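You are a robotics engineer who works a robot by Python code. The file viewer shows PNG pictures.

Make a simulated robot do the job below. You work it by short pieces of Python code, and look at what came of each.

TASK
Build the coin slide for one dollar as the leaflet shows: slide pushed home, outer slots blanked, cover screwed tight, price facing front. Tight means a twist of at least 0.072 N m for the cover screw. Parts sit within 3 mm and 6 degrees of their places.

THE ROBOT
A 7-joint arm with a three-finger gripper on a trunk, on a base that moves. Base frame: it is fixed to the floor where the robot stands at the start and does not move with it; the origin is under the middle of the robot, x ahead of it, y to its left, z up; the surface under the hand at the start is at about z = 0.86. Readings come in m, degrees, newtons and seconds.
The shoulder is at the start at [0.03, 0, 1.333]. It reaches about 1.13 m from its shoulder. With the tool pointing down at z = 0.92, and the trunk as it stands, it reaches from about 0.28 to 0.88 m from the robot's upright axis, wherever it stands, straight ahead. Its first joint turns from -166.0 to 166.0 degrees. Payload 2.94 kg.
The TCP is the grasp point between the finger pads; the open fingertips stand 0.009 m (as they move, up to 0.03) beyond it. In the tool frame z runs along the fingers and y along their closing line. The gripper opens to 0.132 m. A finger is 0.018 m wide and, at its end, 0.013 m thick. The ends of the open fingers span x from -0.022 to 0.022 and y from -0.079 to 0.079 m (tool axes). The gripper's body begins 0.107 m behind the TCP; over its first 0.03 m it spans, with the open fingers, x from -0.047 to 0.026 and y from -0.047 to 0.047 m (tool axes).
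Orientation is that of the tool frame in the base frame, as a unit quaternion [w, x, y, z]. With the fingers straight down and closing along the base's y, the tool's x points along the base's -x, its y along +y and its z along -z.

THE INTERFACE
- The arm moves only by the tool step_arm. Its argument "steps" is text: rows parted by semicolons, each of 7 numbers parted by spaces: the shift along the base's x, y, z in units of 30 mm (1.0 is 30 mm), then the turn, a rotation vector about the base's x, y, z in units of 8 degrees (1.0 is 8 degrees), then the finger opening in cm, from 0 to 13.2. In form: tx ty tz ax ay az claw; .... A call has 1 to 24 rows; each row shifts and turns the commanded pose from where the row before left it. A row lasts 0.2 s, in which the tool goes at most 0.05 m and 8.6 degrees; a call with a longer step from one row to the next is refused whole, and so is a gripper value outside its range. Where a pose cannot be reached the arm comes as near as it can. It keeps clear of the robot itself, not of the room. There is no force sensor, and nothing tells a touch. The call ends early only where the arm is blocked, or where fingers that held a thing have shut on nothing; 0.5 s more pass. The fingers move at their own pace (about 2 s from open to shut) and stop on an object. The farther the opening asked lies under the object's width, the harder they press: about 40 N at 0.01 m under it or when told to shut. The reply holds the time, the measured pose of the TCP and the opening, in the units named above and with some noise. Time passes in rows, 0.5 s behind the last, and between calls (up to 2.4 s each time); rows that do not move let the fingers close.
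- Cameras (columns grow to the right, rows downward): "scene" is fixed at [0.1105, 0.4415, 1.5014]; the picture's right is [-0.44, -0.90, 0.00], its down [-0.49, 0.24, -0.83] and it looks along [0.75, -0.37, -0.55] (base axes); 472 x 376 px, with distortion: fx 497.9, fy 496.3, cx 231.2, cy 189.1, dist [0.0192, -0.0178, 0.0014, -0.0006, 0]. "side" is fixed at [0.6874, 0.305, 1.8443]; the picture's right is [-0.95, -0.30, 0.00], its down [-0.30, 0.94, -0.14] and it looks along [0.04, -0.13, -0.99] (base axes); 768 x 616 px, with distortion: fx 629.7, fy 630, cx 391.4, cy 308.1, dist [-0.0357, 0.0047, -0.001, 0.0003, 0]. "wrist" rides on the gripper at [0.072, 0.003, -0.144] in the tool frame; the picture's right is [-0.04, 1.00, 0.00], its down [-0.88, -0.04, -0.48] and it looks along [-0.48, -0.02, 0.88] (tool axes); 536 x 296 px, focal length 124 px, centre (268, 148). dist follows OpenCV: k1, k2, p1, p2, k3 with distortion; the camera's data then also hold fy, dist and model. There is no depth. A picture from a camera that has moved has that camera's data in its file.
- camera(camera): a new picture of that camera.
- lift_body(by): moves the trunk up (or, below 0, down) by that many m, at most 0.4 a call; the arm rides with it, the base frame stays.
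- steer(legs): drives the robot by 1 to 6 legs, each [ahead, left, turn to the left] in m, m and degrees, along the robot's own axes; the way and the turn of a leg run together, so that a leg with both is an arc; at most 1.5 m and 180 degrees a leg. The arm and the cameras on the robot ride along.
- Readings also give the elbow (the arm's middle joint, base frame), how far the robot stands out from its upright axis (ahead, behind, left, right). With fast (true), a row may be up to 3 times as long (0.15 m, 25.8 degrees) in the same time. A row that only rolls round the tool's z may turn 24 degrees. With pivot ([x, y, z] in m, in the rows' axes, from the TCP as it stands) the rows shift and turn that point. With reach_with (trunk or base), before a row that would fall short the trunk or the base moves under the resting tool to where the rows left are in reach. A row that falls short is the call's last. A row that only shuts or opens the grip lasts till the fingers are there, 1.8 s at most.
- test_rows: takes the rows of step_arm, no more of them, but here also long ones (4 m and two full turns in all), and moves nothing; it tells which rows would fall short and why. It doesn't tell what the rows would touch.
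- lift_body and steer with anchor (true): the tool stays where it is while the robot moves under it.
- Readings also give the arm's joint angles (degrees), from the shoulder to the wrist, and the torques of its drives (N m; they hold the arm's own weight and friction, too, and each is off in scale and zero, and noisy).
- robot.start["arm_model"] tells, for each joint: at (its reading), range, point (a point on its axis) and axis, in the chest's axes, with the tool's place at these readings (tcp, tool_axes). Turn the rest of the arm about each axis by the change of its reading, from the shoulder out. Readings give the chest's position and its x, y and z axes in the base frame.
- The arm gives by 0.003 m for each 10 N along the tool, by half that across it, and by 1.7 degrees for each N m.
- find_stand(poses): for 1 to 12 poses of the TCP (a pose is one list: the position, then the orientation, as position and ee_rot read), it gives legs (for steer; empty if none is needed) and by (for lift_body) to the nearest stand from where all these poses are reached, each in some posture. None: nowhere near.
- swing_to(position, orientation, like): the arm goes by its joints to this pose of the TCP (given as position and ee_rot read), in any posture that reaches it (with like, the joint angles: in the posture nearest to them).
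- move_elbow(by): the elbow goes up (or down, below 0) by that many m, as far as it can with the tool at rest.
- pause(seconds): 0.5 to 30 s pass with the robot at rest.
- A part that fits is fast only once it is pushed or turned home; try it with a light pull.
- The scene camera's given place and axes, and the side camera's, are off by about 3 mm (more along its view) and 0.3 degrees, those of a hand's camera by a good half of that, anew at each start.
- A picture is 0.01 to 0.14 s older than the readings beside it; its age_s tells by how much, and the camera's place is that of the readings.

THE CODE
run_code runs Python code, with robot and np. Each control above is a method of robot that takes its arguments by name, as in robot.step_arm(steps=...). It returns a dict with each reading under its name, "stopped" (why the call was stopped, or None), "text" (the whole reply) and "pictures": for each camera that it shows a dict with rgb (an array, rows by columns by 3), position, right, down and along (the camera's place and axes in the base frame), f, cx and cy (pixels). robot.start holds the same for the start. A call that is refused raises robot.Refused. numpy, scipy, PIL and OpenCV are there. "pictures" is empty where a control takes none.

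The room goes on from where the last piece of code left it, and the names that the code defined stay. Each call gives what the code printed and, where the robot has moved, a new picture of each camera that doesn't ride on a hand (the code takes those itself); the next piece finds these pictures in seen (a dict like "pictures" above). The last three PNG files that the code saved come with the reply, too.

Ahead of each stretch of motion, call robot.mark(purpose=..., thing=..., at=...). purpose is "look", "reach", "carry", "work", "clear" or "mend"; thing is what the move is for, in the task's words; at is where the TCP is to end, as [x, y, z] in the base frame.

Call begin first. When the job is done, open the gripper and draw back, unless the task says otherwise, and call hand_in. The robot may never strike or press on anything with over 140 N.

Request:
begin()

```text
The code runs in /workdir/runs/start0.
t: 0.0
position: [0.5431, -0.0288, 1.2118]
ee_rot: [-0.001, -0.001, 1.0, 0.0]
gripper_width: 0.1319
joint angles: [3.3, 8.3, 20.2, 103.9, 0.0, 47.4, -3.3]
joint torques: [-0.23, -21.74, -20.7, -9.31, 0.15, -0.24, -0.2]
elbow: [0.206, -0.0097, 1.7319]
trunk travel left (down, up): [-0.397, 0.143]
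robot x, y, heading: [-0.0017, 0.0014, 0.1]
stands out: [0.598, 0.27, 0.276, 0.27]
chest position: [0.0056, 0.0017, 1.333]
chest axes: [[1.0, 0.0, -0.0041], [0.0, 1.0, -0.0007], [0.0041, 0.0007, 1.0]]
at 0 s; pictures: scene, side
```

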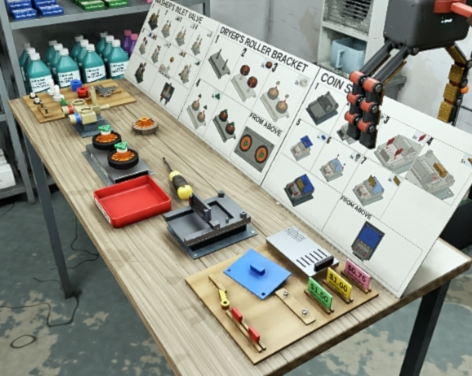

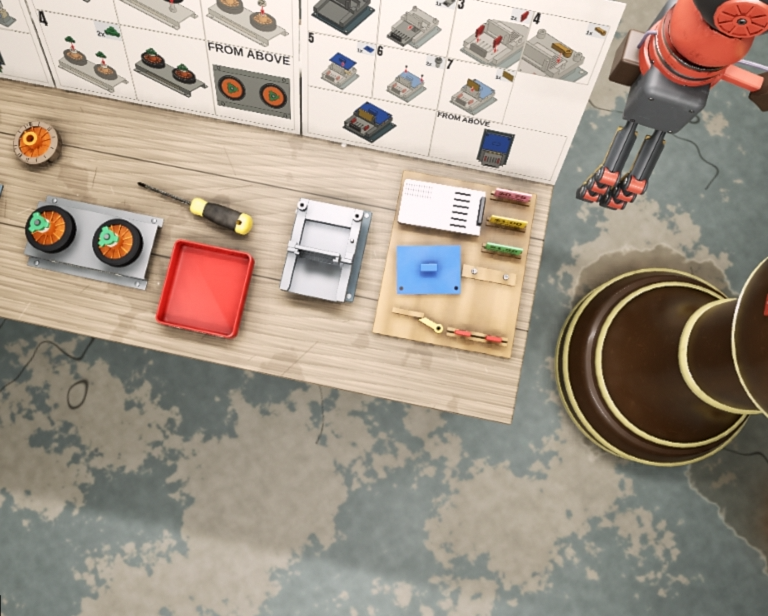

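```python
from PIL import Image
import cv2
print(robot.start.keys())
print(robot.start['text'])
print(robot.start['arm_model'])
pics={}
for c in ['scene','side','wrist']:
    r=robot.camera(camera=c)
    p=r['pictures'][c]; pics[c]=p
    print(c,{k:v for k,v in p.items() if k!='rgb'},p['rgb'].shape)
def crop(p,box,s,name):
    im=Image.fromarray(p['rgb'] if isinstance(p,dict) else p).crop(box)
    im=im.resize((im.width*s,im.height*s),Image.LANCZOS); im.save(name)
crop(pics['side'],(295,0,635,190),4,'a.png')
crop(pics['scene'],(255,60,472,305),5,'b.png')
crop(pics['wrist'],(0,0,536,296),3,'c.png')
```

```text
dict_keys(['stopped', 'text', 't', 'position', 'ee_rot', 'gripper_width', 'joint angles', 'joint torques', 'elbow', 'trunk travel left (down, up)', 'robot x, y, heading', 'stands out', 'chest position', 'chest axes', 'pictures', 'arm_model'])
t: 0.0
position: [0.5431, -0.0288, 1.2118]
ee_rot: [-0.001, -0.001, 1.0, 0.0]
gripper_width: 0.1319
joint angles: [3.3, 8.3, 20.2, 103.9, 0.0, 47.4, -3.3]
joint torques: [-0.23, -21.74, -20.7, -9.31, 0.15, -0.24, -0.2]
elbow: [0.206, -0.0097, 1.7319]
trunk travel left (down, up): [-0.397, 0.143]
robot x, y, heading: [-0.0017, 0.0014, 0.1]
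stands out: [0.598, 0.27, 0.276, 0.27]
chest position: [0.0056, 0.0017, 1.333]
chest axes: [[1.0, 0.0, -0.0041], [0.0, 1.0, -0.0007], [0.0041, 0.0007, 1.0]]
{'at': [3.31, 8.33, 20.23, 103.87, 0.01, 47.4, -3.32], 'range': [[-164.0, 164.0], [-84.0, 118.0], [-26.0, 95.0], [2.0, 147.0], [-164.0, 164.0], [-115.0, 115.0], [-172.0, 172.0]], 'point': [[0.0252, -0.0009, -0.1768], [0.0245, -0.001, 0.0012], [0.0559, -0.003, 0.2226], [0.1983, -0.0114, 0.3997], [0.3239, -0.0187, 0.3418], [0.5315, -0.0305, 0.1533], [0.5321, -0.0304, 0.0833]], 'axis': [[0.0041, 0.0007, -1.0], [0.0578, 0.9983, 0.001], [0.0578, 0.9983, 0.001], [0.0578, 0.9983, 0.001], [0.7398, -0.0422, -0.6715], [0.0579, 0.9983, 0.0011], [0.0072, 0.0007, -1.0]], 'slides': [False, False, False, False, False, False, False], 'tcp': [0.5335, -0.0303, -0.1147], 'tool_axes': [[-1.0, 0.0, -0.0072], [0.0, 1.0, 0.0007], [0.0072, 0.0007, -1.0]]}
scene {'position': array([0.1105, 0.4415, 1.5014]), 'right': array([-0.4441, -0.896 ,  0.    ]), 'down': array([-0.4943,  0.245 , -0.8341]), 'along': array([ 0.7473, -0.3704, -0.5517]), 'f': 497.9, 'cx': 231.2, 'cy': 189.1, 'fy': 496.3, 'dist': array([ 0.0192, -0.0178,  0.0014, -0.0006,  0.    ]), 'model': 'radial', 'age_s': 0.108} (376, 472, 3)
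side {'position': array([0.6874, 0.305 , 1.8443]), 'right': array([-0.9524, -0.3048,  0.    ]), 'down': array([-0.3018,  0.943 , -0.1399]), 'along': array([ 0.0426, -0.1332, -0.9902]), 'f': 629.7, 'cx': 391.4, 'cy': 308.1, 'fy': 630.0, 'dist': array([-0.0357,  0.0047, -0.001 ,  0.0003,  0.    ]), 'model': 'radial', 'age_s': 0.091} (616, 768, 3)
wrist {'position': array([ 0.4713, -0.0259,  1.3573]), 'right': array([4.290e-02, 9.991e-01, 3.000e-04]), 'down': array([ 0.8796, -0.0379,  0.4741]), 'along': array([ 0.4737, -0.0201, -0.8805]), 'f': 124.4, 'cx': 268.0, 'cy': 148.0, 'age_s': 0.047} (296, 536, 3)
at 0 s; pictures: a.png, b.png, c.png
```

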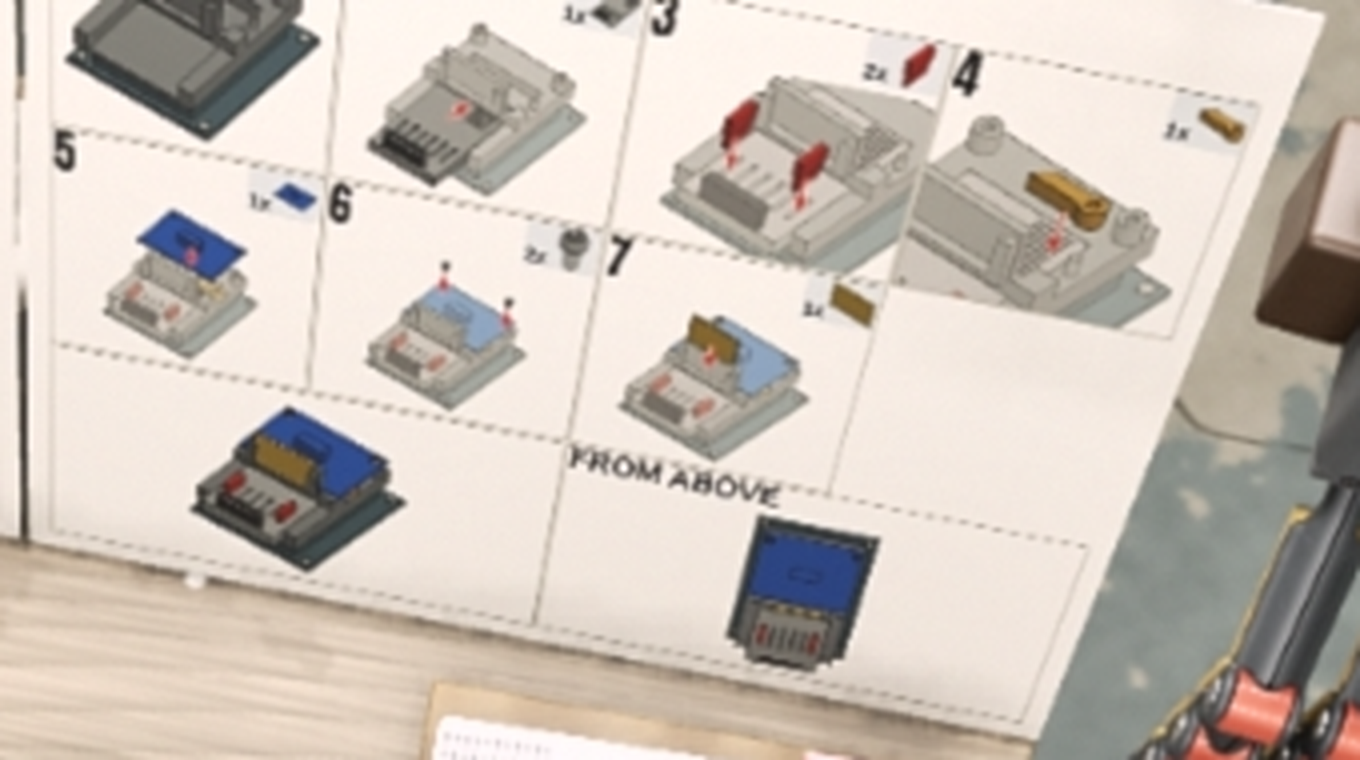

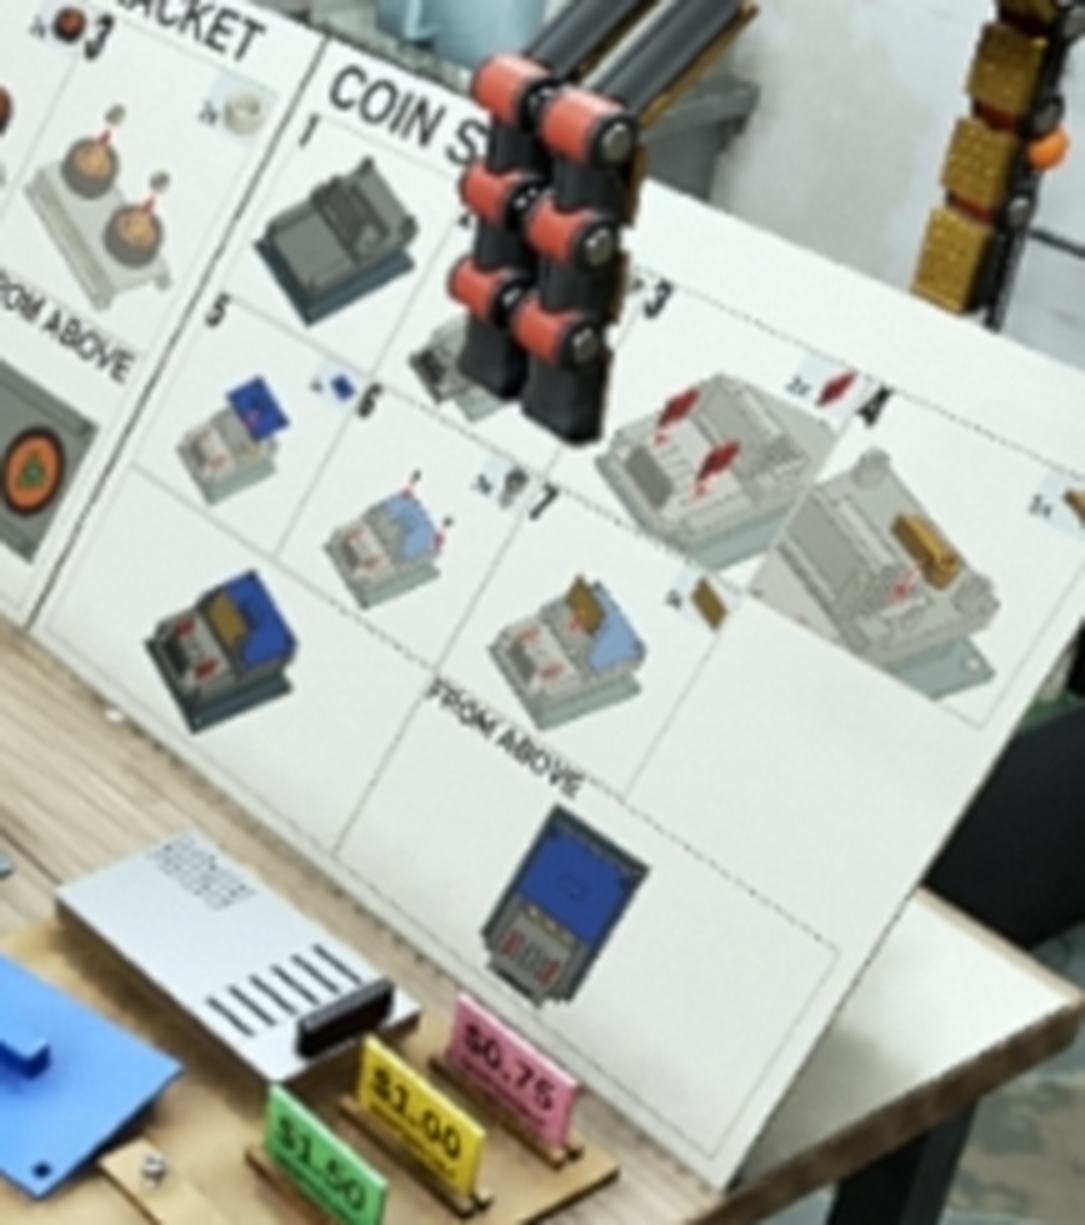

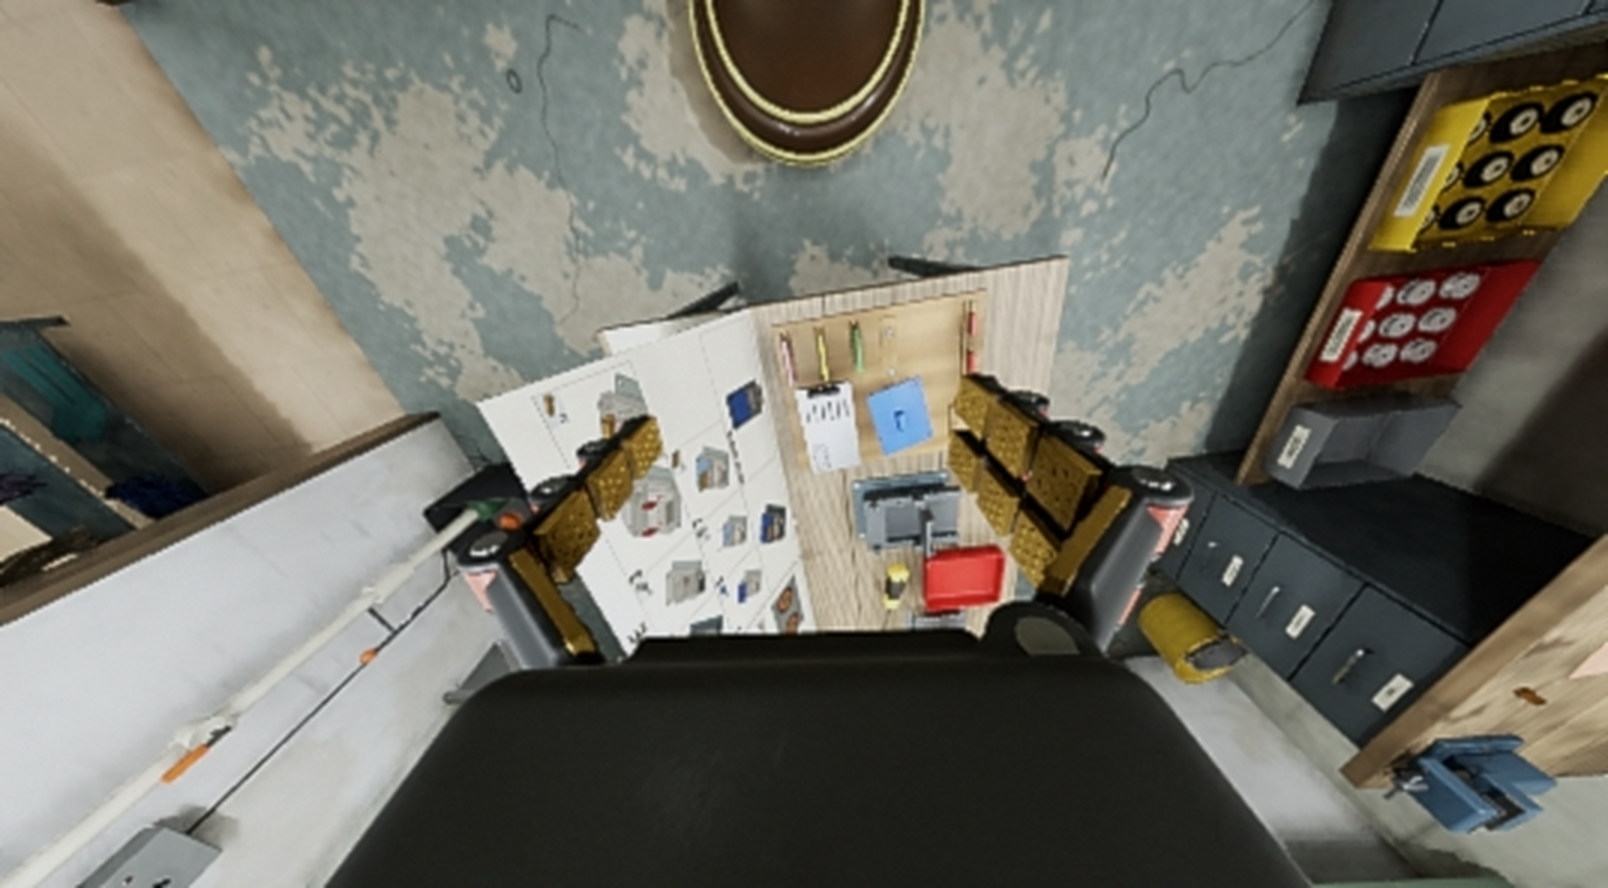

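```python
def avg(c,n=12):
    ims=[];P=None
    for i in range(n):
        r=robot.camera(camera=c); P=r['pictures'][c]; ims.append(P['rgb'].astype(np.float32))
    P=dict(P); P['rgbf']=np.mean(ims,0); P['rgb']=np.clip(P['rgbf']+.5,0,255).astype(np.uint8)
    P['std']=np.std(ims,0).mean(); P['t']=r.get('t')
    return P
S0=avg('side',16); C0=avg('scene',16); W0=avg('wrist',16)
print(S0['std'],C0['std'],W0['std'],S0['t'],W0['t'])
def crop(p,box,s,name,grid=0):
    a=p['rgb'] if isinstance(p,dict) else p
    im=Image.fromarray(a).crop(box)
    im=im.resize((im.width*s,im.height*s),Image.BICUBIC)
    if grid:
        from PIL import ImageDraw
        d=ImageDraw.Draw(im)
        for x in range((box[0]//grid+1)*grid,box[2],grid):
            X=(x-box[0]+.5)*s; d.line([(X,0),(X,10)],fill=(255,0,255)); d.text((X+2,10),str(x),fill=(255,0,255))
        for y in range((box[1]//grid+1)*grid,box[3],grid):
            Y=(y-box[1]+.5)*s; d.line([(0,Y),(10,Y)],fill=(255,0,255)); d.text((12,Y-5),str(y),fill=(255,0,255))
    im.save(name); return im
crop(S0,(270,185,385,315),9,'a.png',10)
crop(S0,(370,165,545,365),6,'b.png',10)
crop(C0,(150,150,275,270),9,'c.png',10)
```

```text
0.7258246 0.7287 5.187961 None None
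at 0 s; pictures: a.png, b.png, c.png
```

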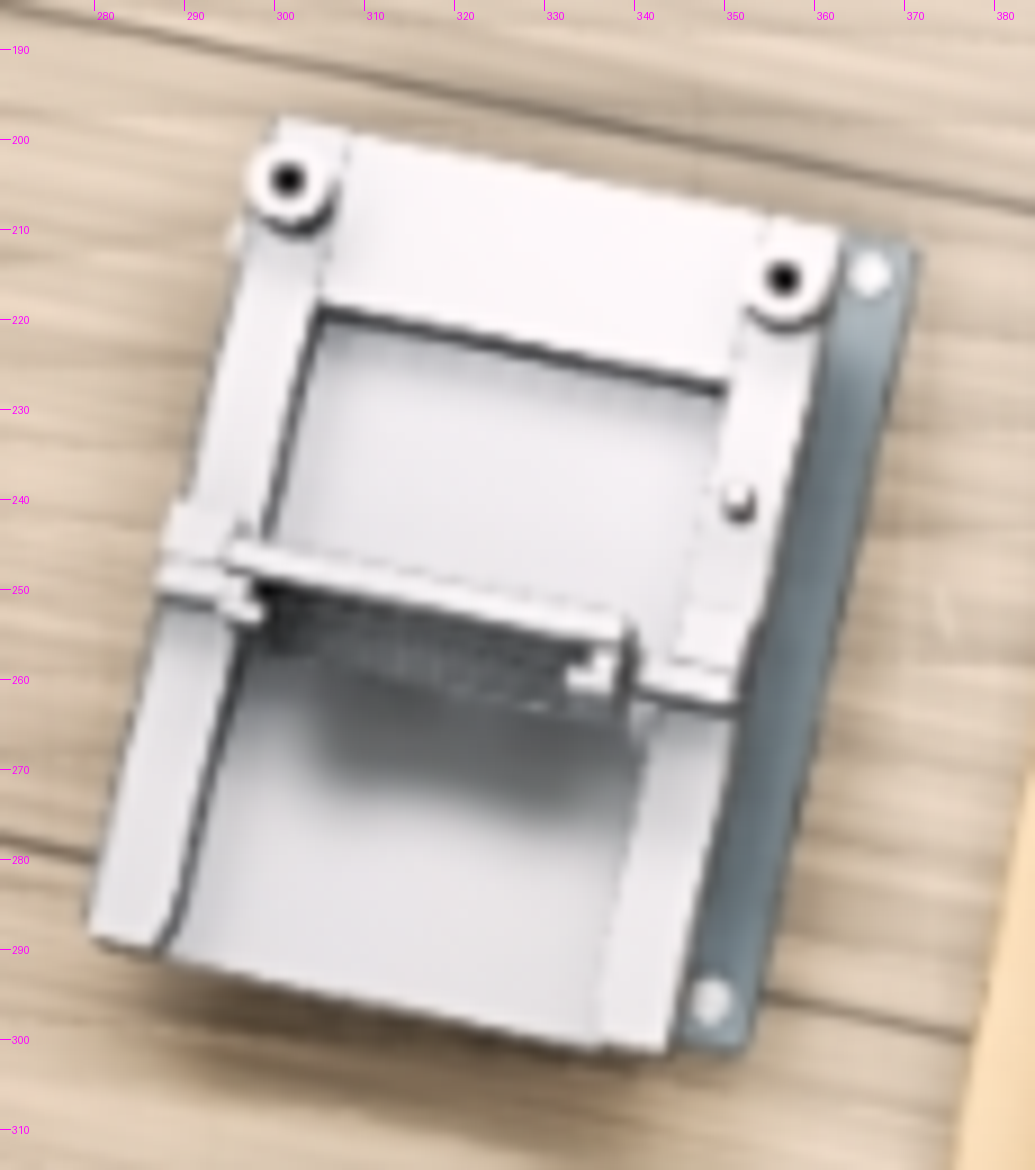

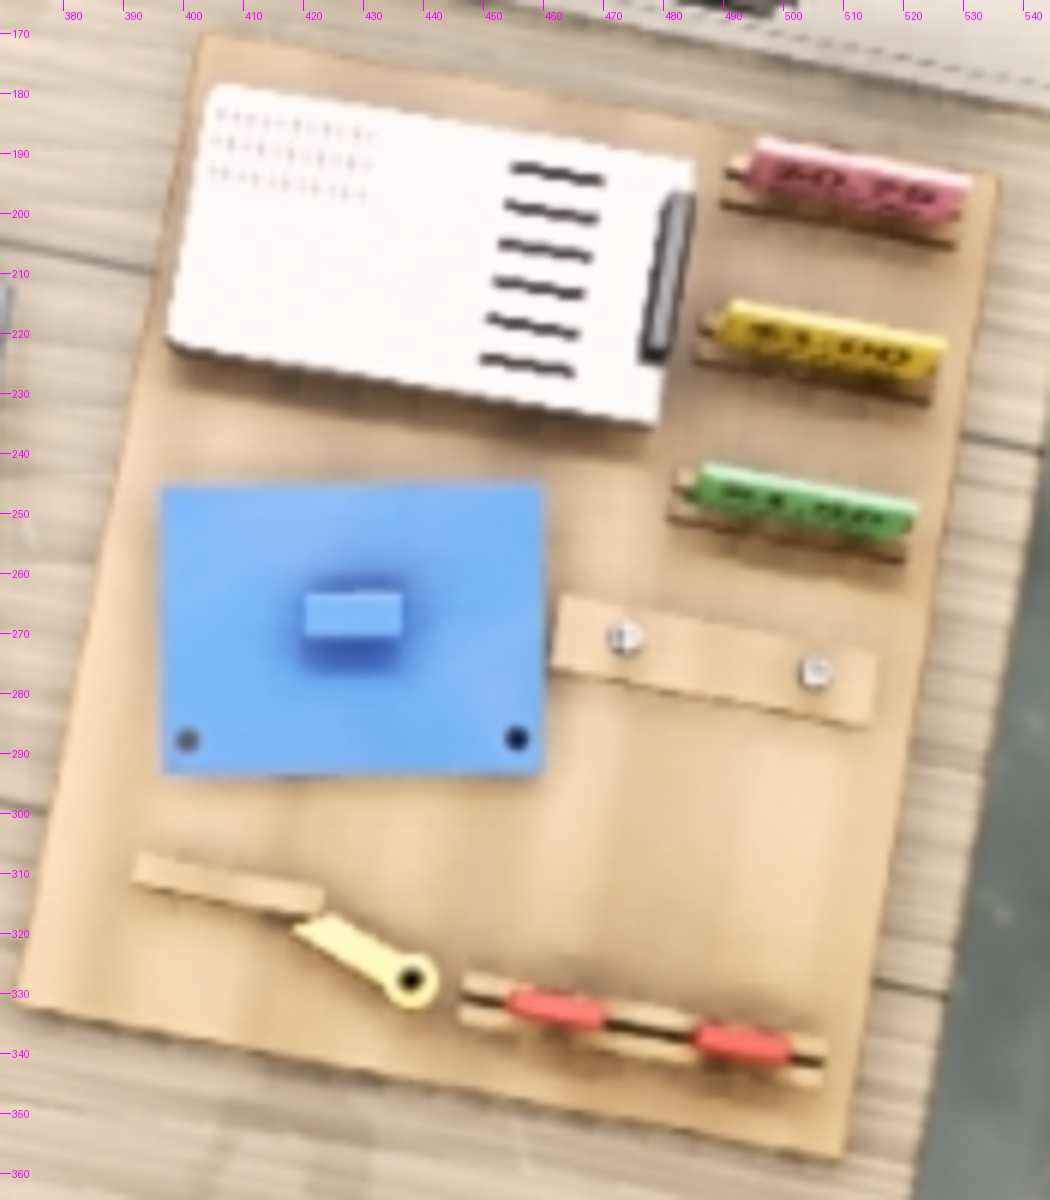

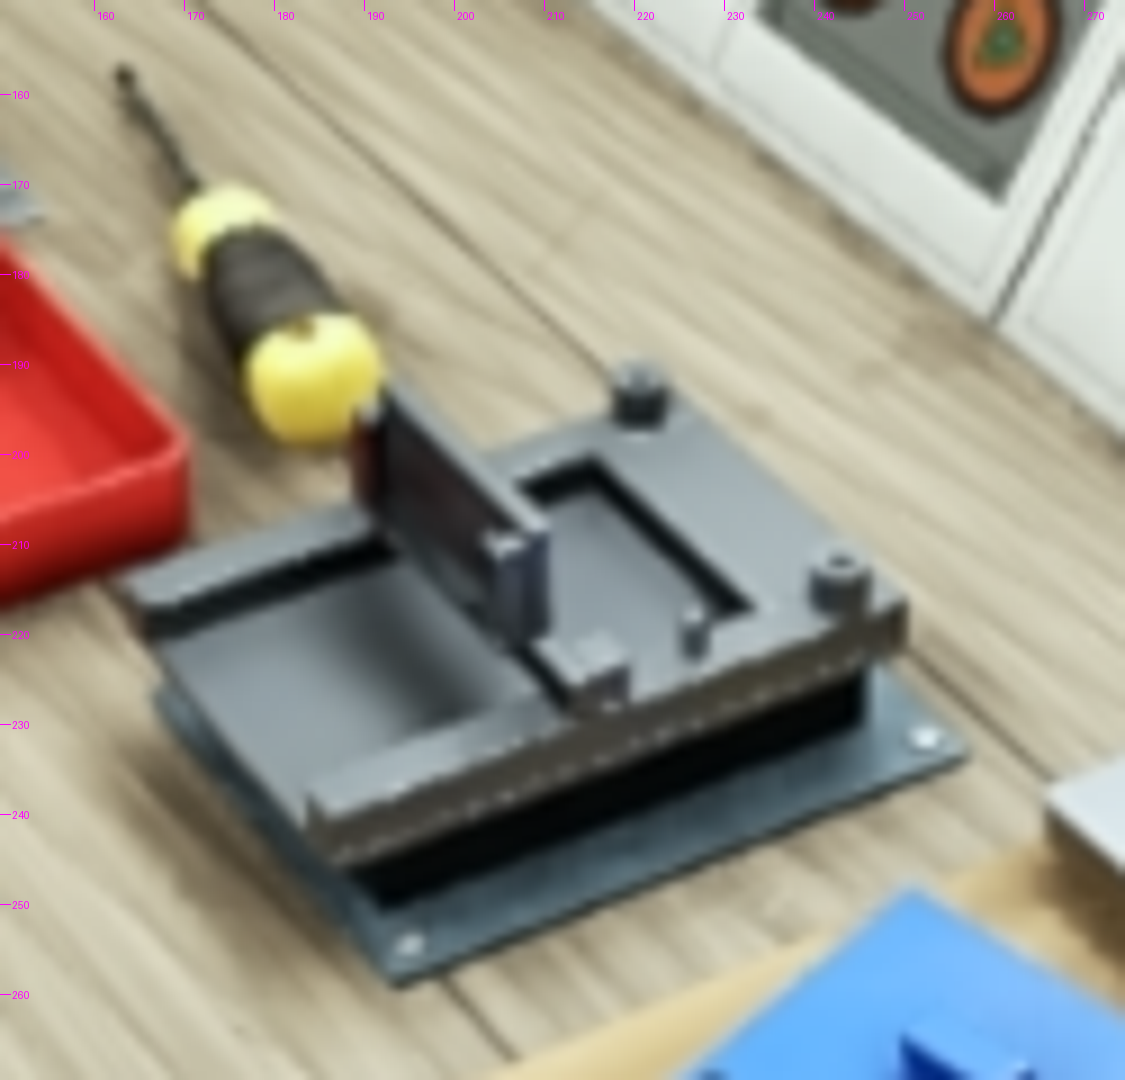

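```python
crop(C0,(180,260,300,370),10,'a.png',10)
crop(C0,(255,220,385,335),9,'b.png',10)
crop(S0,(130,170,265,250),9,'c.png',10)
```

```text
at 0 s; pictures: a.png, b.png, c.png
```

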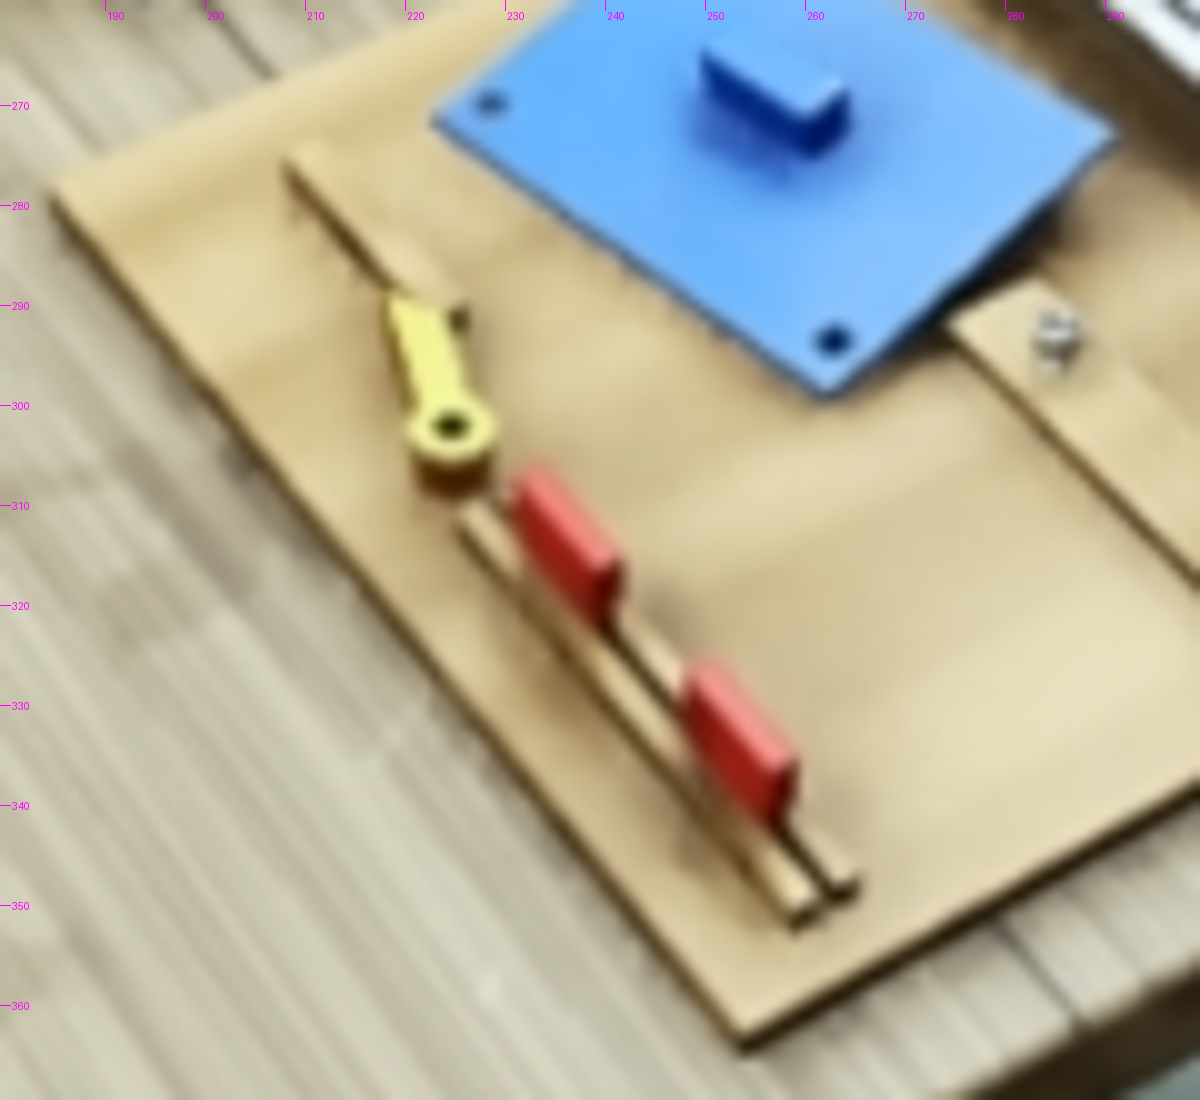

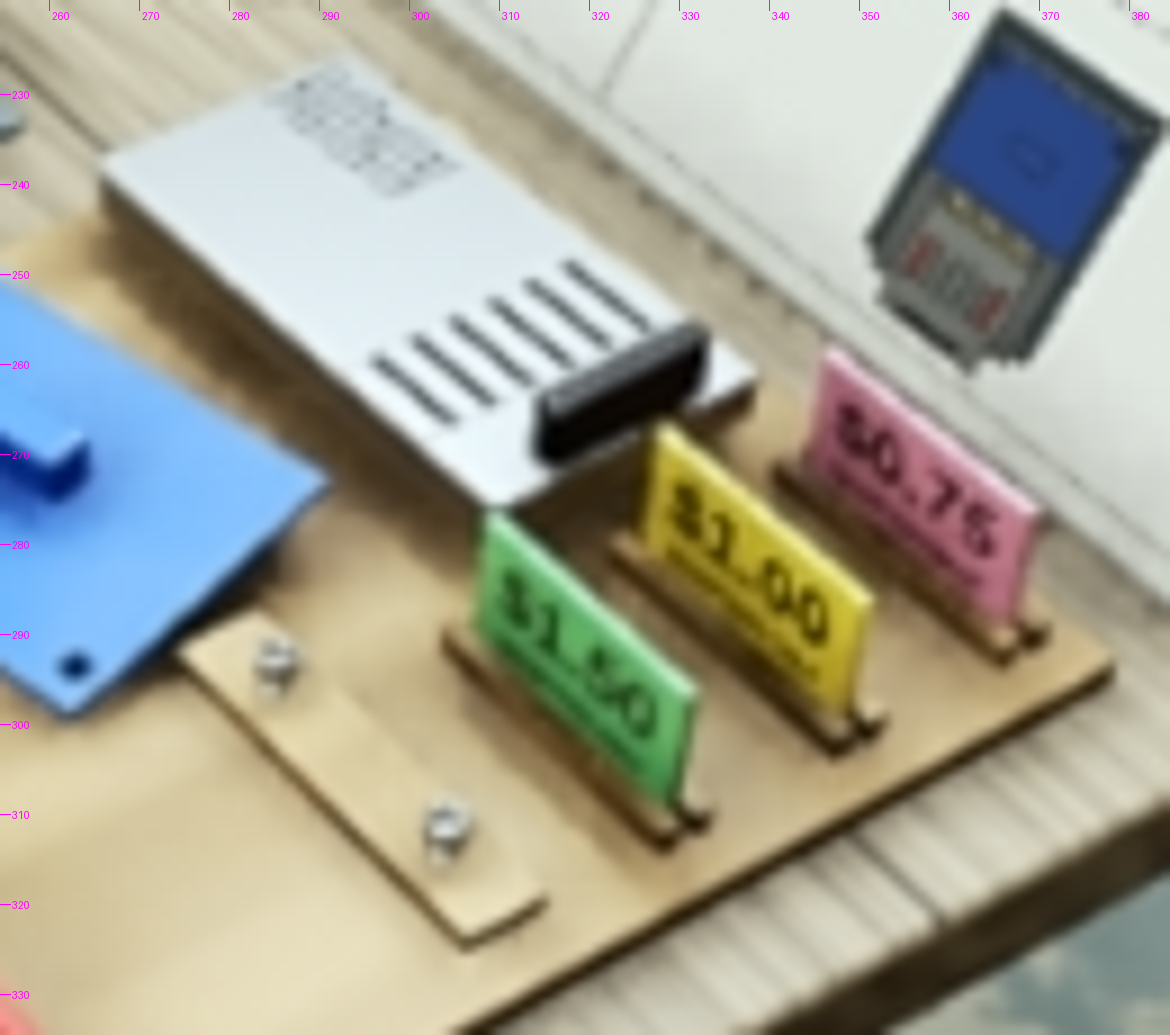

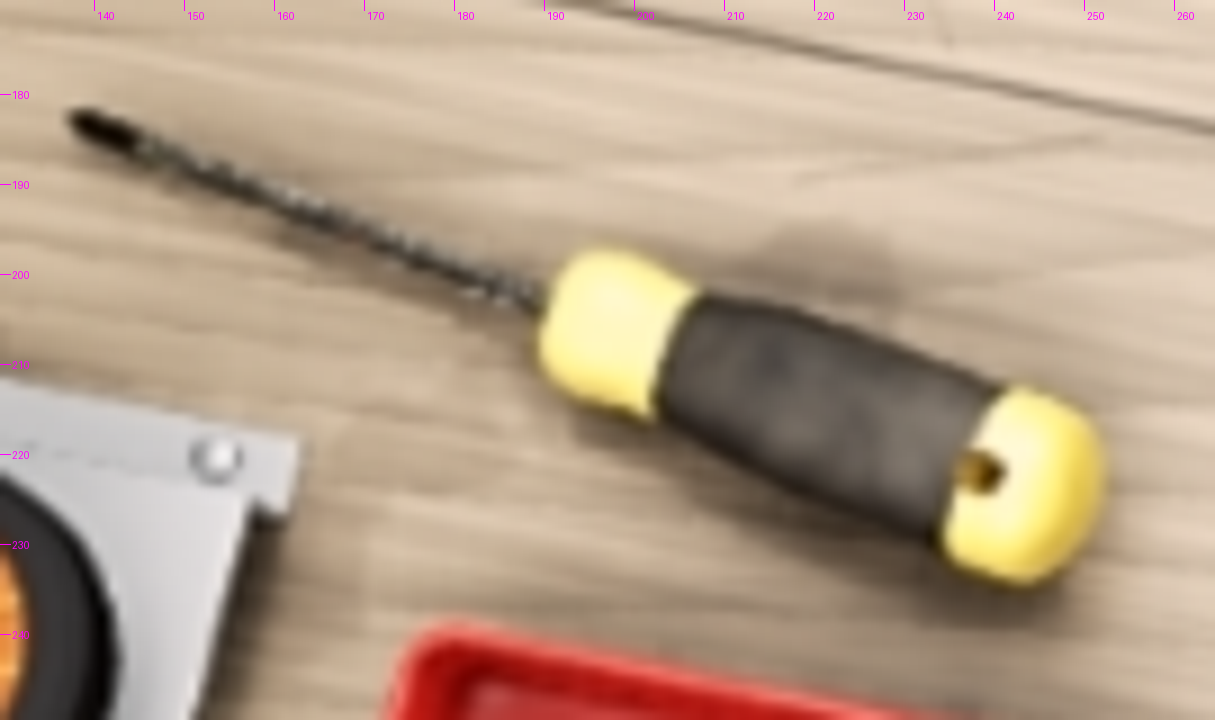

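```python
crop(S0,(450,0,620,90),9,'a.png',10)
crop(S0,(305,0,455,105),9,'b.png',10)
crop(C0,(365,115,472,215),11,'c.png',10)
```

```text
at 0 s; pictures: a.png, b.png, c.png
```

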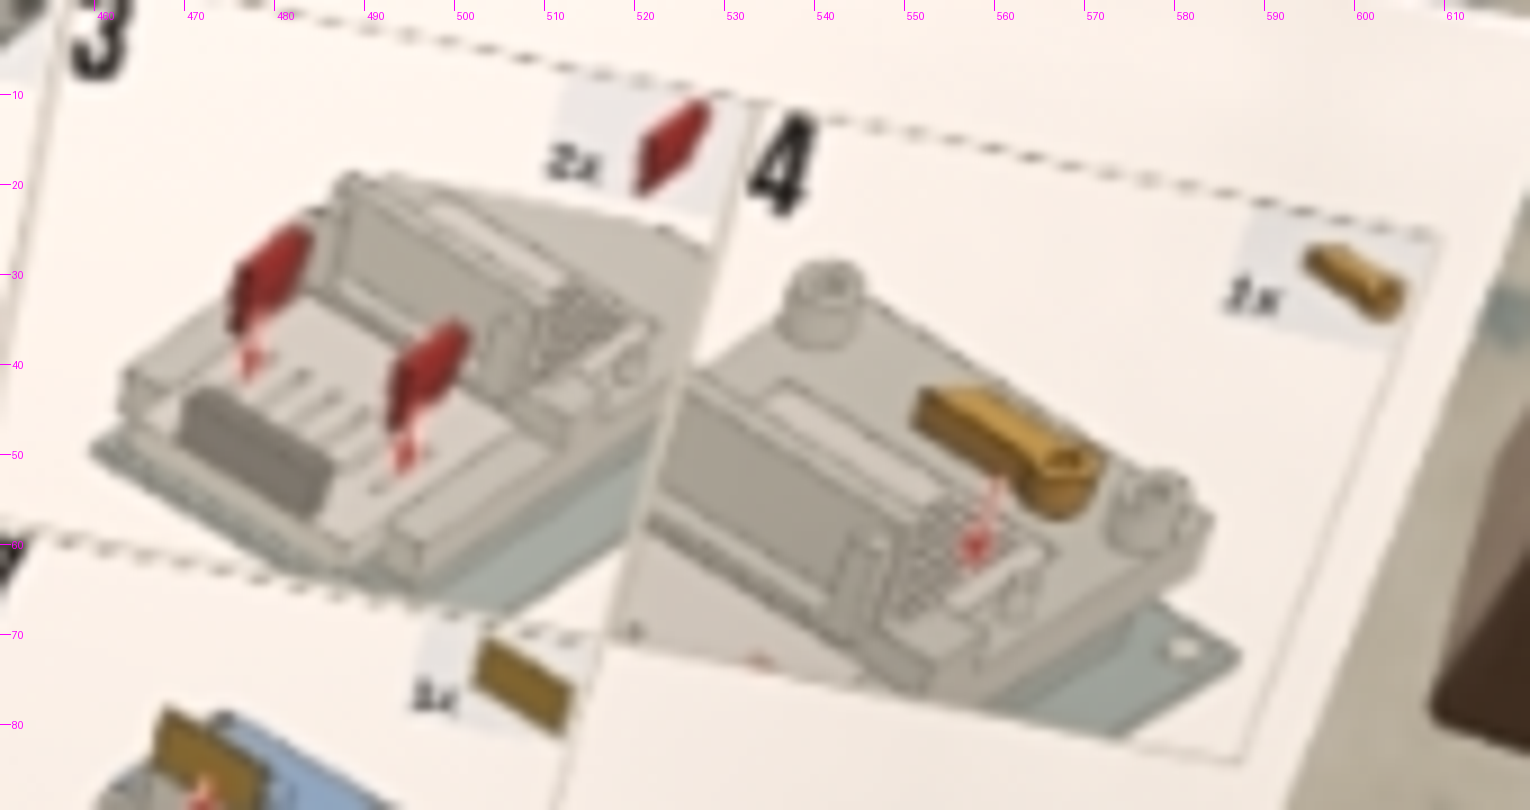

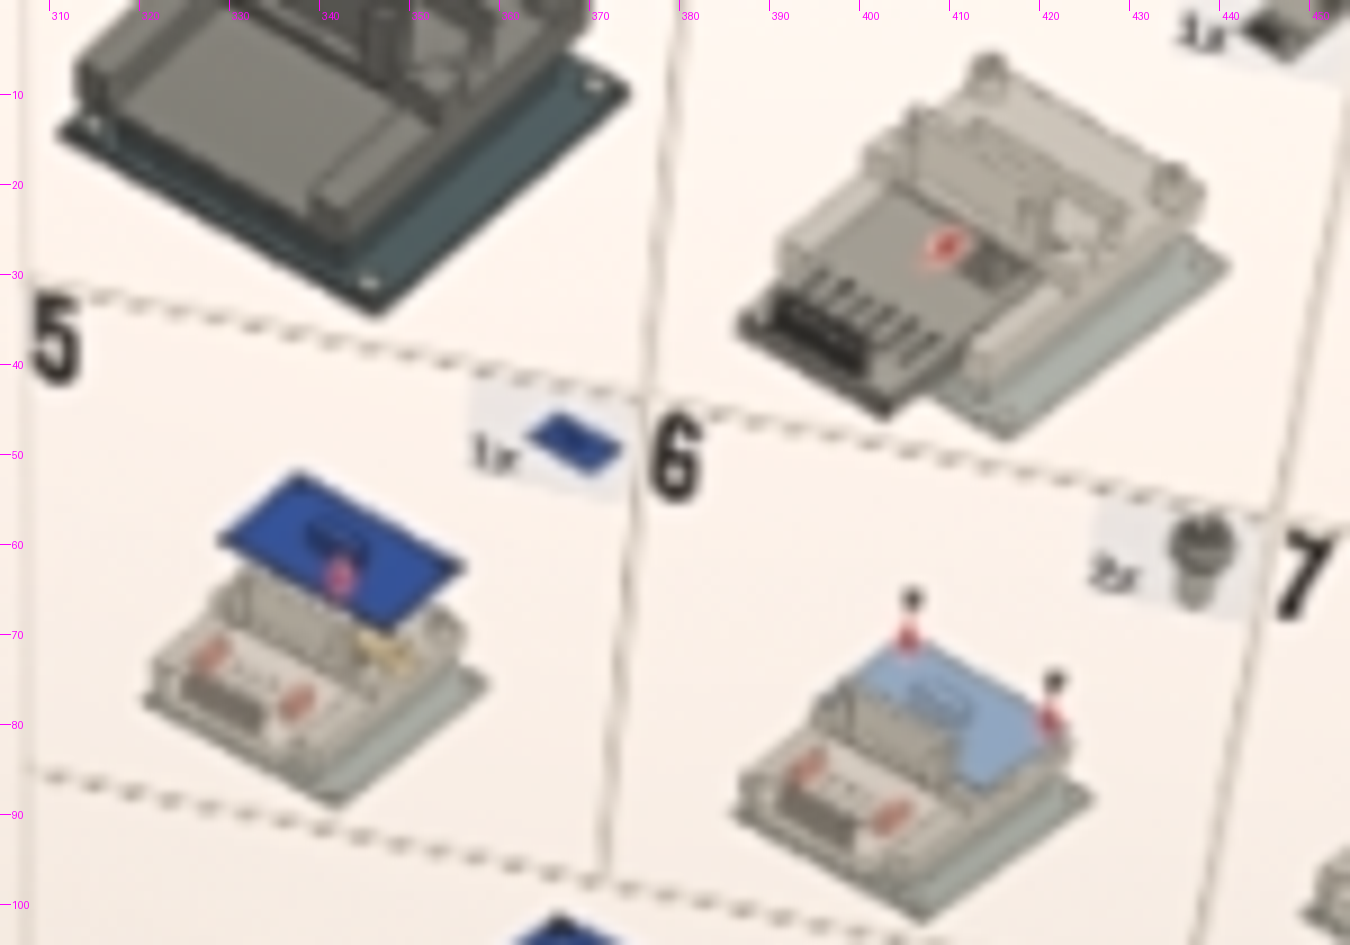

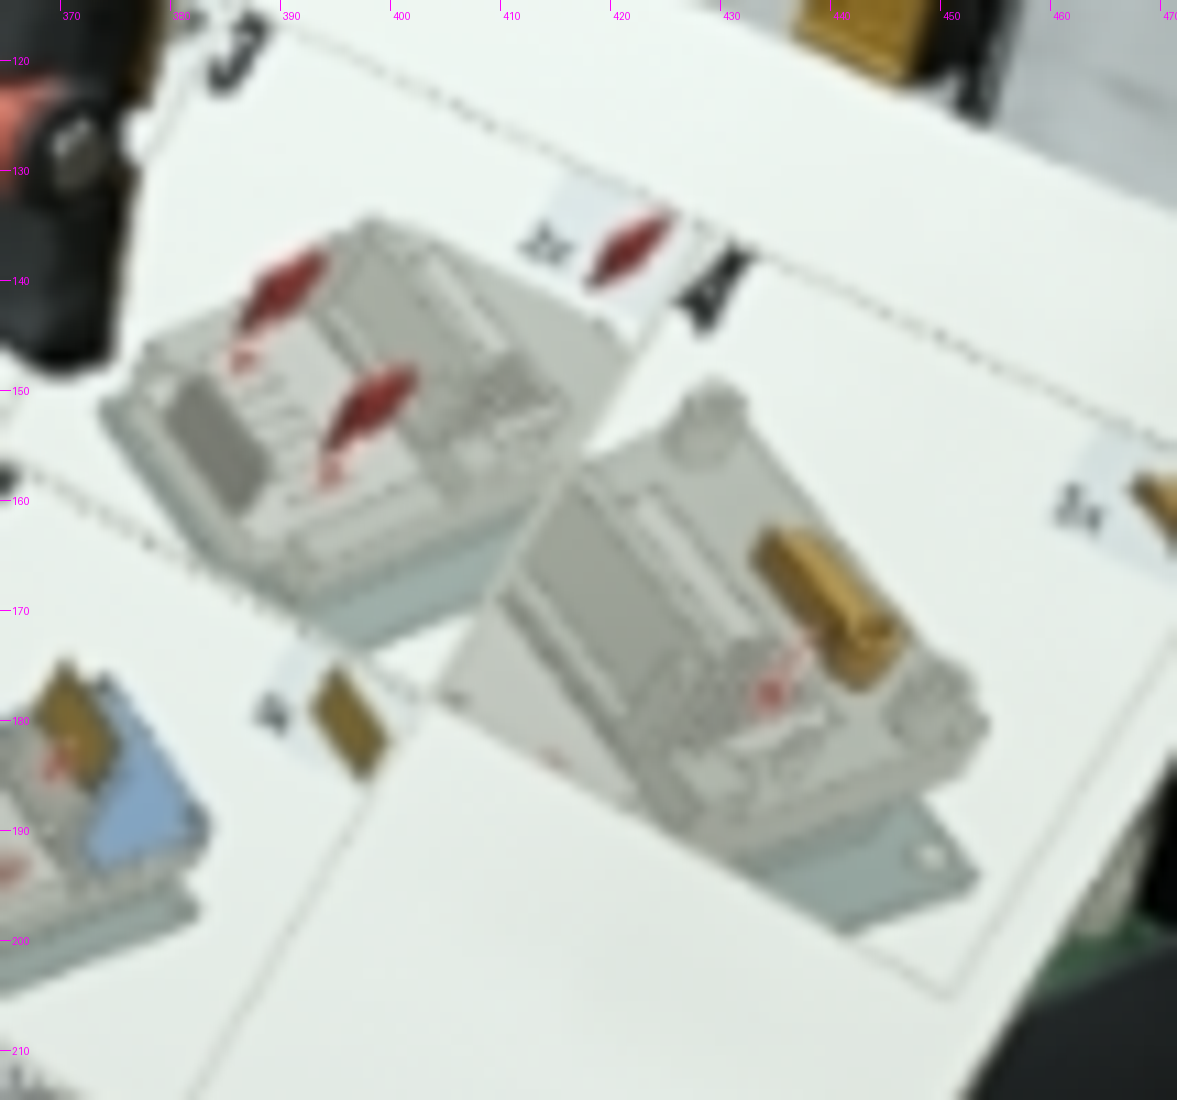

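```python
from scipy.spatial.transform import Rotation as Rot
from scipy.optimize import least_squares
np.set_printoptions(precision=4,suppress=True,linewidth=160)
def camR(p): 
    R=np.array([p['right'],p['down'],p['along']],float)
    u,s,vt=np.linalg.svd(R); return u@vt
def proj(p,X):
    X=np.atleast_2d(np.asarray(X,float)); c=(X-p['position'])@camR(p).T
    x=c[:,0]/c[:,2]; y=c[:,1]/c[:,2]
    if p.get('dist') is not None:
        k1,k2,p1,p2,k3=p['dist']; r2=x*x+y*y; k=1+k1*r2+k2*r2*r2+k3*r2**3
        x,y=x*k+2*p1*x*y+p2*(r2+2*x*x), y*k+p1*(r2+2*y*y)+2*p2*x*y
    o=np.c_[p['f']*x+p['cx'],p.get('fy',p['f'])*y+p['cy']]
    return o if len(o)>1 else o[0]
def ray(p,uv):
    K=np.array([[p['f'],0,p['cx']],[0,p.get('fy',p['f']),p['cy']],[0,0,1]])
    d=p.get('dist'); d=np.zeros(5) if d is None else np.array(d,float)
    xy=cv2.undistortPoints(np.array([[uv]],float),K,d)[0,0]
    v=camR(p).T@np.array([xy[0],xy[1],1]); return v/np.linalg.norm(v)
def onz(p,uv,z):
    v=ray(p,uv); return p['position']+v*(z-p['position'][2])/v[2]
def tri(*obs):
    A=np.zeros((3,3));b=np.zeros(3)
    for p,uv in obs:
        v=ray(p,uv); M=np.eye(3)-np.outer(v,v); A+=M; b+=M@p['position']
    X=np.linalg.solve(A,b)
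    r=least_squares(lambda X:np.concatenate([proj(p,X)-uv for p,uv in obs]),X)
    return r.x,r.fun
def blob(p,uv,r=3,dark=True,ch=None):
    a=p['rgbf'] if 'rgbf' in p else p['rgb'].astype(float)
    g=a.mean(2) if ch is None else a@np.array(ch,float)
    u,v=uv
    for it in range(6):
        yy,xx=np.mgrid[int(v)-r-3:int(v)+r+4,int(u)-r-3:int(u)+r+4]
        d=np.hypot(xx-u,yy-v); w=g[yy,xx]*(-1 if dark else 1)
        m=np.clip(r+.5-d,0,1); ring=(d>r-.7)&(d<r+.7)
        th=np.median(w[ring]); th=th+.2*(w[d<r].max()-th)
        w=np.clip(w-th,0,None)*m
        u=(w*xx).sum()/w.sum(); v=(w*yy).sum()/w.sum()
    return np.array([u,v])
def c2p(box,s,X,Y): return np.array([box[0]+X/s-.5,box[1]+Y/s-.5])
sa=lambda X,Y:c2p((270,185),9,X,Y); sb=lambda X,Y:c2p((370,165),6,X,Y); sc=lambda X,Y:c2p((130,170),9,X,Y)
ca=lambda X,Y:c2p((150,150),9,X,Y); cb=lambda X,Y:c2p((180,260),10,X,Y); cc=lambda X,Y:c2p((255,220),9,X,Y)
F={
'bossL':(blob(S0,sa(288,180)),ca(640,375)),
'bossR':(blob(S0,sa(784,279)),ca(841,564)),
'pin':(sa(738,495),ca(695,614)),
'boltBR':(blob(S0,sa(869,273),4,False),blob(C0,ca(926,738),3,False)),
'boltFR':(blob(S0,sa(711,1001),4,False),blob(C0,ca(409,944),3,False)),
'pocketL':(sa(316,303),ca(597,452)),
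'pocketR':(sa(728,380),ca(757,608)),
'railFRo':(sa(668,1052),ca(330,820)),
'railFLo':(sa(88,933),ca(122,580)),
'covH1':(blob(S0,sb(187,740)),blob(C0,cb(490,103))),
'covH2':(blob(S0,sb(517,738)),blob(C0,cb(833,340))),
'covC1':(sb(161,773),cb(430,118)),
'covC2':(sb(545,772),cb(826,393)),
'covC3':(sb(543,483),cb(1120,130)),
'knob1':(sb(306,636),cb(701,46)),
'knob2':(sb(402,635),cb(808,116)),
'knob3':(sb(402,593),cb(850,84)),
'pawlH':(blob(S0,sb(411,979)),blob(C0,cb(451,426))),
'pawlT':(sb(292,930),cb(387,292)),
'scr1':(sb(625,636),cc(276,659)),
'scr2':(sb(815,672),cc(447,822)),
'blank1':(sb(557,1007),cb(570,518)),
'blank2':(sb(743,1044),cb(742,713)),
'slideA':(sb(168,337),cc(100,168)),
'slideB':(sb(657,424),cc(494,508)),
'slideC':(sb(695,162),cc(757,373)),
'slideD':(sb(210,82),cc(345,52)),
'slot1':(sb(527,365),cc(414,389)),
'slot6':(sb(558,174),cc(608,295)),
'lipA':(sb(660,347),cc(543,402)),
'lipB':(sb(684,193),cc(700,326)),
'yelA':(sb(732,303),cc(662,425)),
'yelB':(sb(946,343),cc(870,599)),
'boardA':(sb(17,1003),cb(48,190)),
'boardB':(sb(842,1158),cb(745,1038)),
'boardC':(sb(1000,175),cc(1114,660)),
'sdtip':(sc(68,117),ca(120,66)),
'sdhole':(sc(980,470),ca(300,328)),
}
P3={}
for k,(a,b) in F.items():
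    X,res=tri((S0,a),(C0,b)); P3[k]=X; print(k,X,res.round(1))
```

```text
bossL [0.9069 0.0704 0.9154] [-0.3  0.3  0.6 -0.1]
bossR [0.8219 0.0609 0.9129] [-0.4  0.5  0.8 -0.2]
pin [0.8172 0.0994 0.9148] [-0.4  0.5  0.8 -0.2]
boltBR [0.8145 0.0418 0.8624] [-0.3  0.4  0.7 -0.2]
boltFR [0.8    0.1762 0.8615] [-0.5  0.7  1.  -0.2]
pocketL [0.8981 0.0864 0.9036] [-0.2  0.2  0.4 -0.1]
pocketR [0.8269 0.0786 0.9033] [-0.5  0.7  1.1 -0.2]
railFRo [0.8    0.192  0.9033] [-0.5  0.8  1.1 -0.2]
railFLo [0.8995 0.2022 0.9034] [-0.4  0.6  0.9 -0.1]
covH1 [0.7255 0.1401 0.8694] [-0.4  0.6  0.9 -0.2]
covH2 [0.6436 0.1138 0.8709] [-0.5  0.7  1.  -0.2]
covC1 [0.7297 0.1502 0.8668] [-0.6  0.8  1.1 -0.2]
covC2 [0.6342 0.1202 0.8701] [-0.7  0.9  1.2 -0.3]
covC3 [0.6572 0.0485 0.8821] [-0.3  0.4  0.5 -0.1]
knob1 [0.704  0.108  0.8883] [-0.5  0.7  1.  -0.2]
knob2 [0.6804 0.0996 0.8872] [-0.4  0.5  0.7 -0.2]
knob3 [0.6836 0.0892 0.888 ] [-0.3  0.5  0.6 -0.2]
pawlH [0.6514 0.1836 0.875 ] [-0.6  0.9  1.1 -0.2]
pawlT [0.6846 0.1804 0.8757] [-0.5  0.7  1.  -0.2]
scr1 [0.6249 0.0801 0.8751] [-0.6  0.8  1.1 -0.3]
scr2 [0.5749 0.0742 0.8758] [-0.6  0.7  1.  -0.3]
blank1 [0.6145 0.1802 0.8871] [-0.6  0.8  1.  -0.2]
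blank2 [0.5666 0.1747 0.8873] [-0.5  0.7  0.9 -0.2]
slideA [0.7624 0.0413 0.8823] [-0.4  0.5  0.8 -0.2]
slideB [0.6337 0.0254 0.8842] [-0.5  0.6  0.9 -0.2]
slideC [ 0.6443 -0.0463  0.8829] [-0.5  0.6  0.9 -0.3]
slideD [ 0.7729 -0.0281  0.8833] [-0.4  0.5  0.8 -0.2]
slot1 [0.6705 0.0203 0.8837] [-0.4  0.5  0.8 -0.2]
slot6 [ 0.6777 -0.0323  0.8832] [-0.4  0.4  0.6 -0.2]
lipA [0.6398 0.011  0.9015] [-0.6  0.8  1.1 -0.3]
lipB [ 0.6455 -0.0308  0.9007] [-0.6  0.7  1.  -0.3]
yelA [ 0.6252 -0.0067  0.9001] [-0.5  0.6  0.9 -0.3]
yelB [ 0.5694 -0.0139  0.8989] [-0.5  0.5  0.7 -0.2]
boardA [0.7472 0.2191 0.8629] [-0.6  0.9  1.2 -0.2]
boardB [0.5305 0.1925 0.8615] [-0.7  1.   1.2 -0.3]
boardC [ 0.5638 -0.076   0.8607] [-0.7  0.7  1.  -0.3]
sdtip [1.1874 0.1032 0.8639] [-0.1  0.2  0.3 -0. ]
sdhole [0.9984 0.1206 0.8899] [-0.3  0.5  0.9 -0.2]
at 0 s; pictures: none, as the robot has not moved
```

```python
import time
t0=time.time()
for i in range(4):
    r=robot.camera(camera='wrist'); p=r['pictures']['wrist']; print(p['position'],p['along'],p['right'])
print(time.time()-t0, r.keys(), r['text'])
W0=avg('wrist',40)
crop(W0,(140,80,410,230),6,'a.png',10)
crop(S0,(565,60,720,220),7,'b.png',10)
crop(C0,(330,0,472,160),7,'c.png',10)
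print([m for m in dir(robot) if not m.startswith('_')])
```

```text
[ 0.4713 -0.0259  1.3573] [ 0.4737 -0.0201 -0.8805] [0.0429 0.9991 0.0003]
[ 0.4713 -0.0259  1.3573] [ 0.4737 -0.0201 -0.8805] [0.0429 0.9991 0.0003]
[ 0.4713 -0.0259  1.3573] [ 0.4737 -0.0201 -0.8805] [0.0429 0.9991 0.0003]
[ 0.4713 -0.0259  1.3573] [ 0.4737 -0.0201 -0.8805] [0.0429 0.9991 0.0003]
0.7415404319763184 dict_keys(['stopped', 'text', 'taken', 'pictures']) taken
['Refused', 'start']
at 0 s; pictures: a.png, b.png, c.png
```

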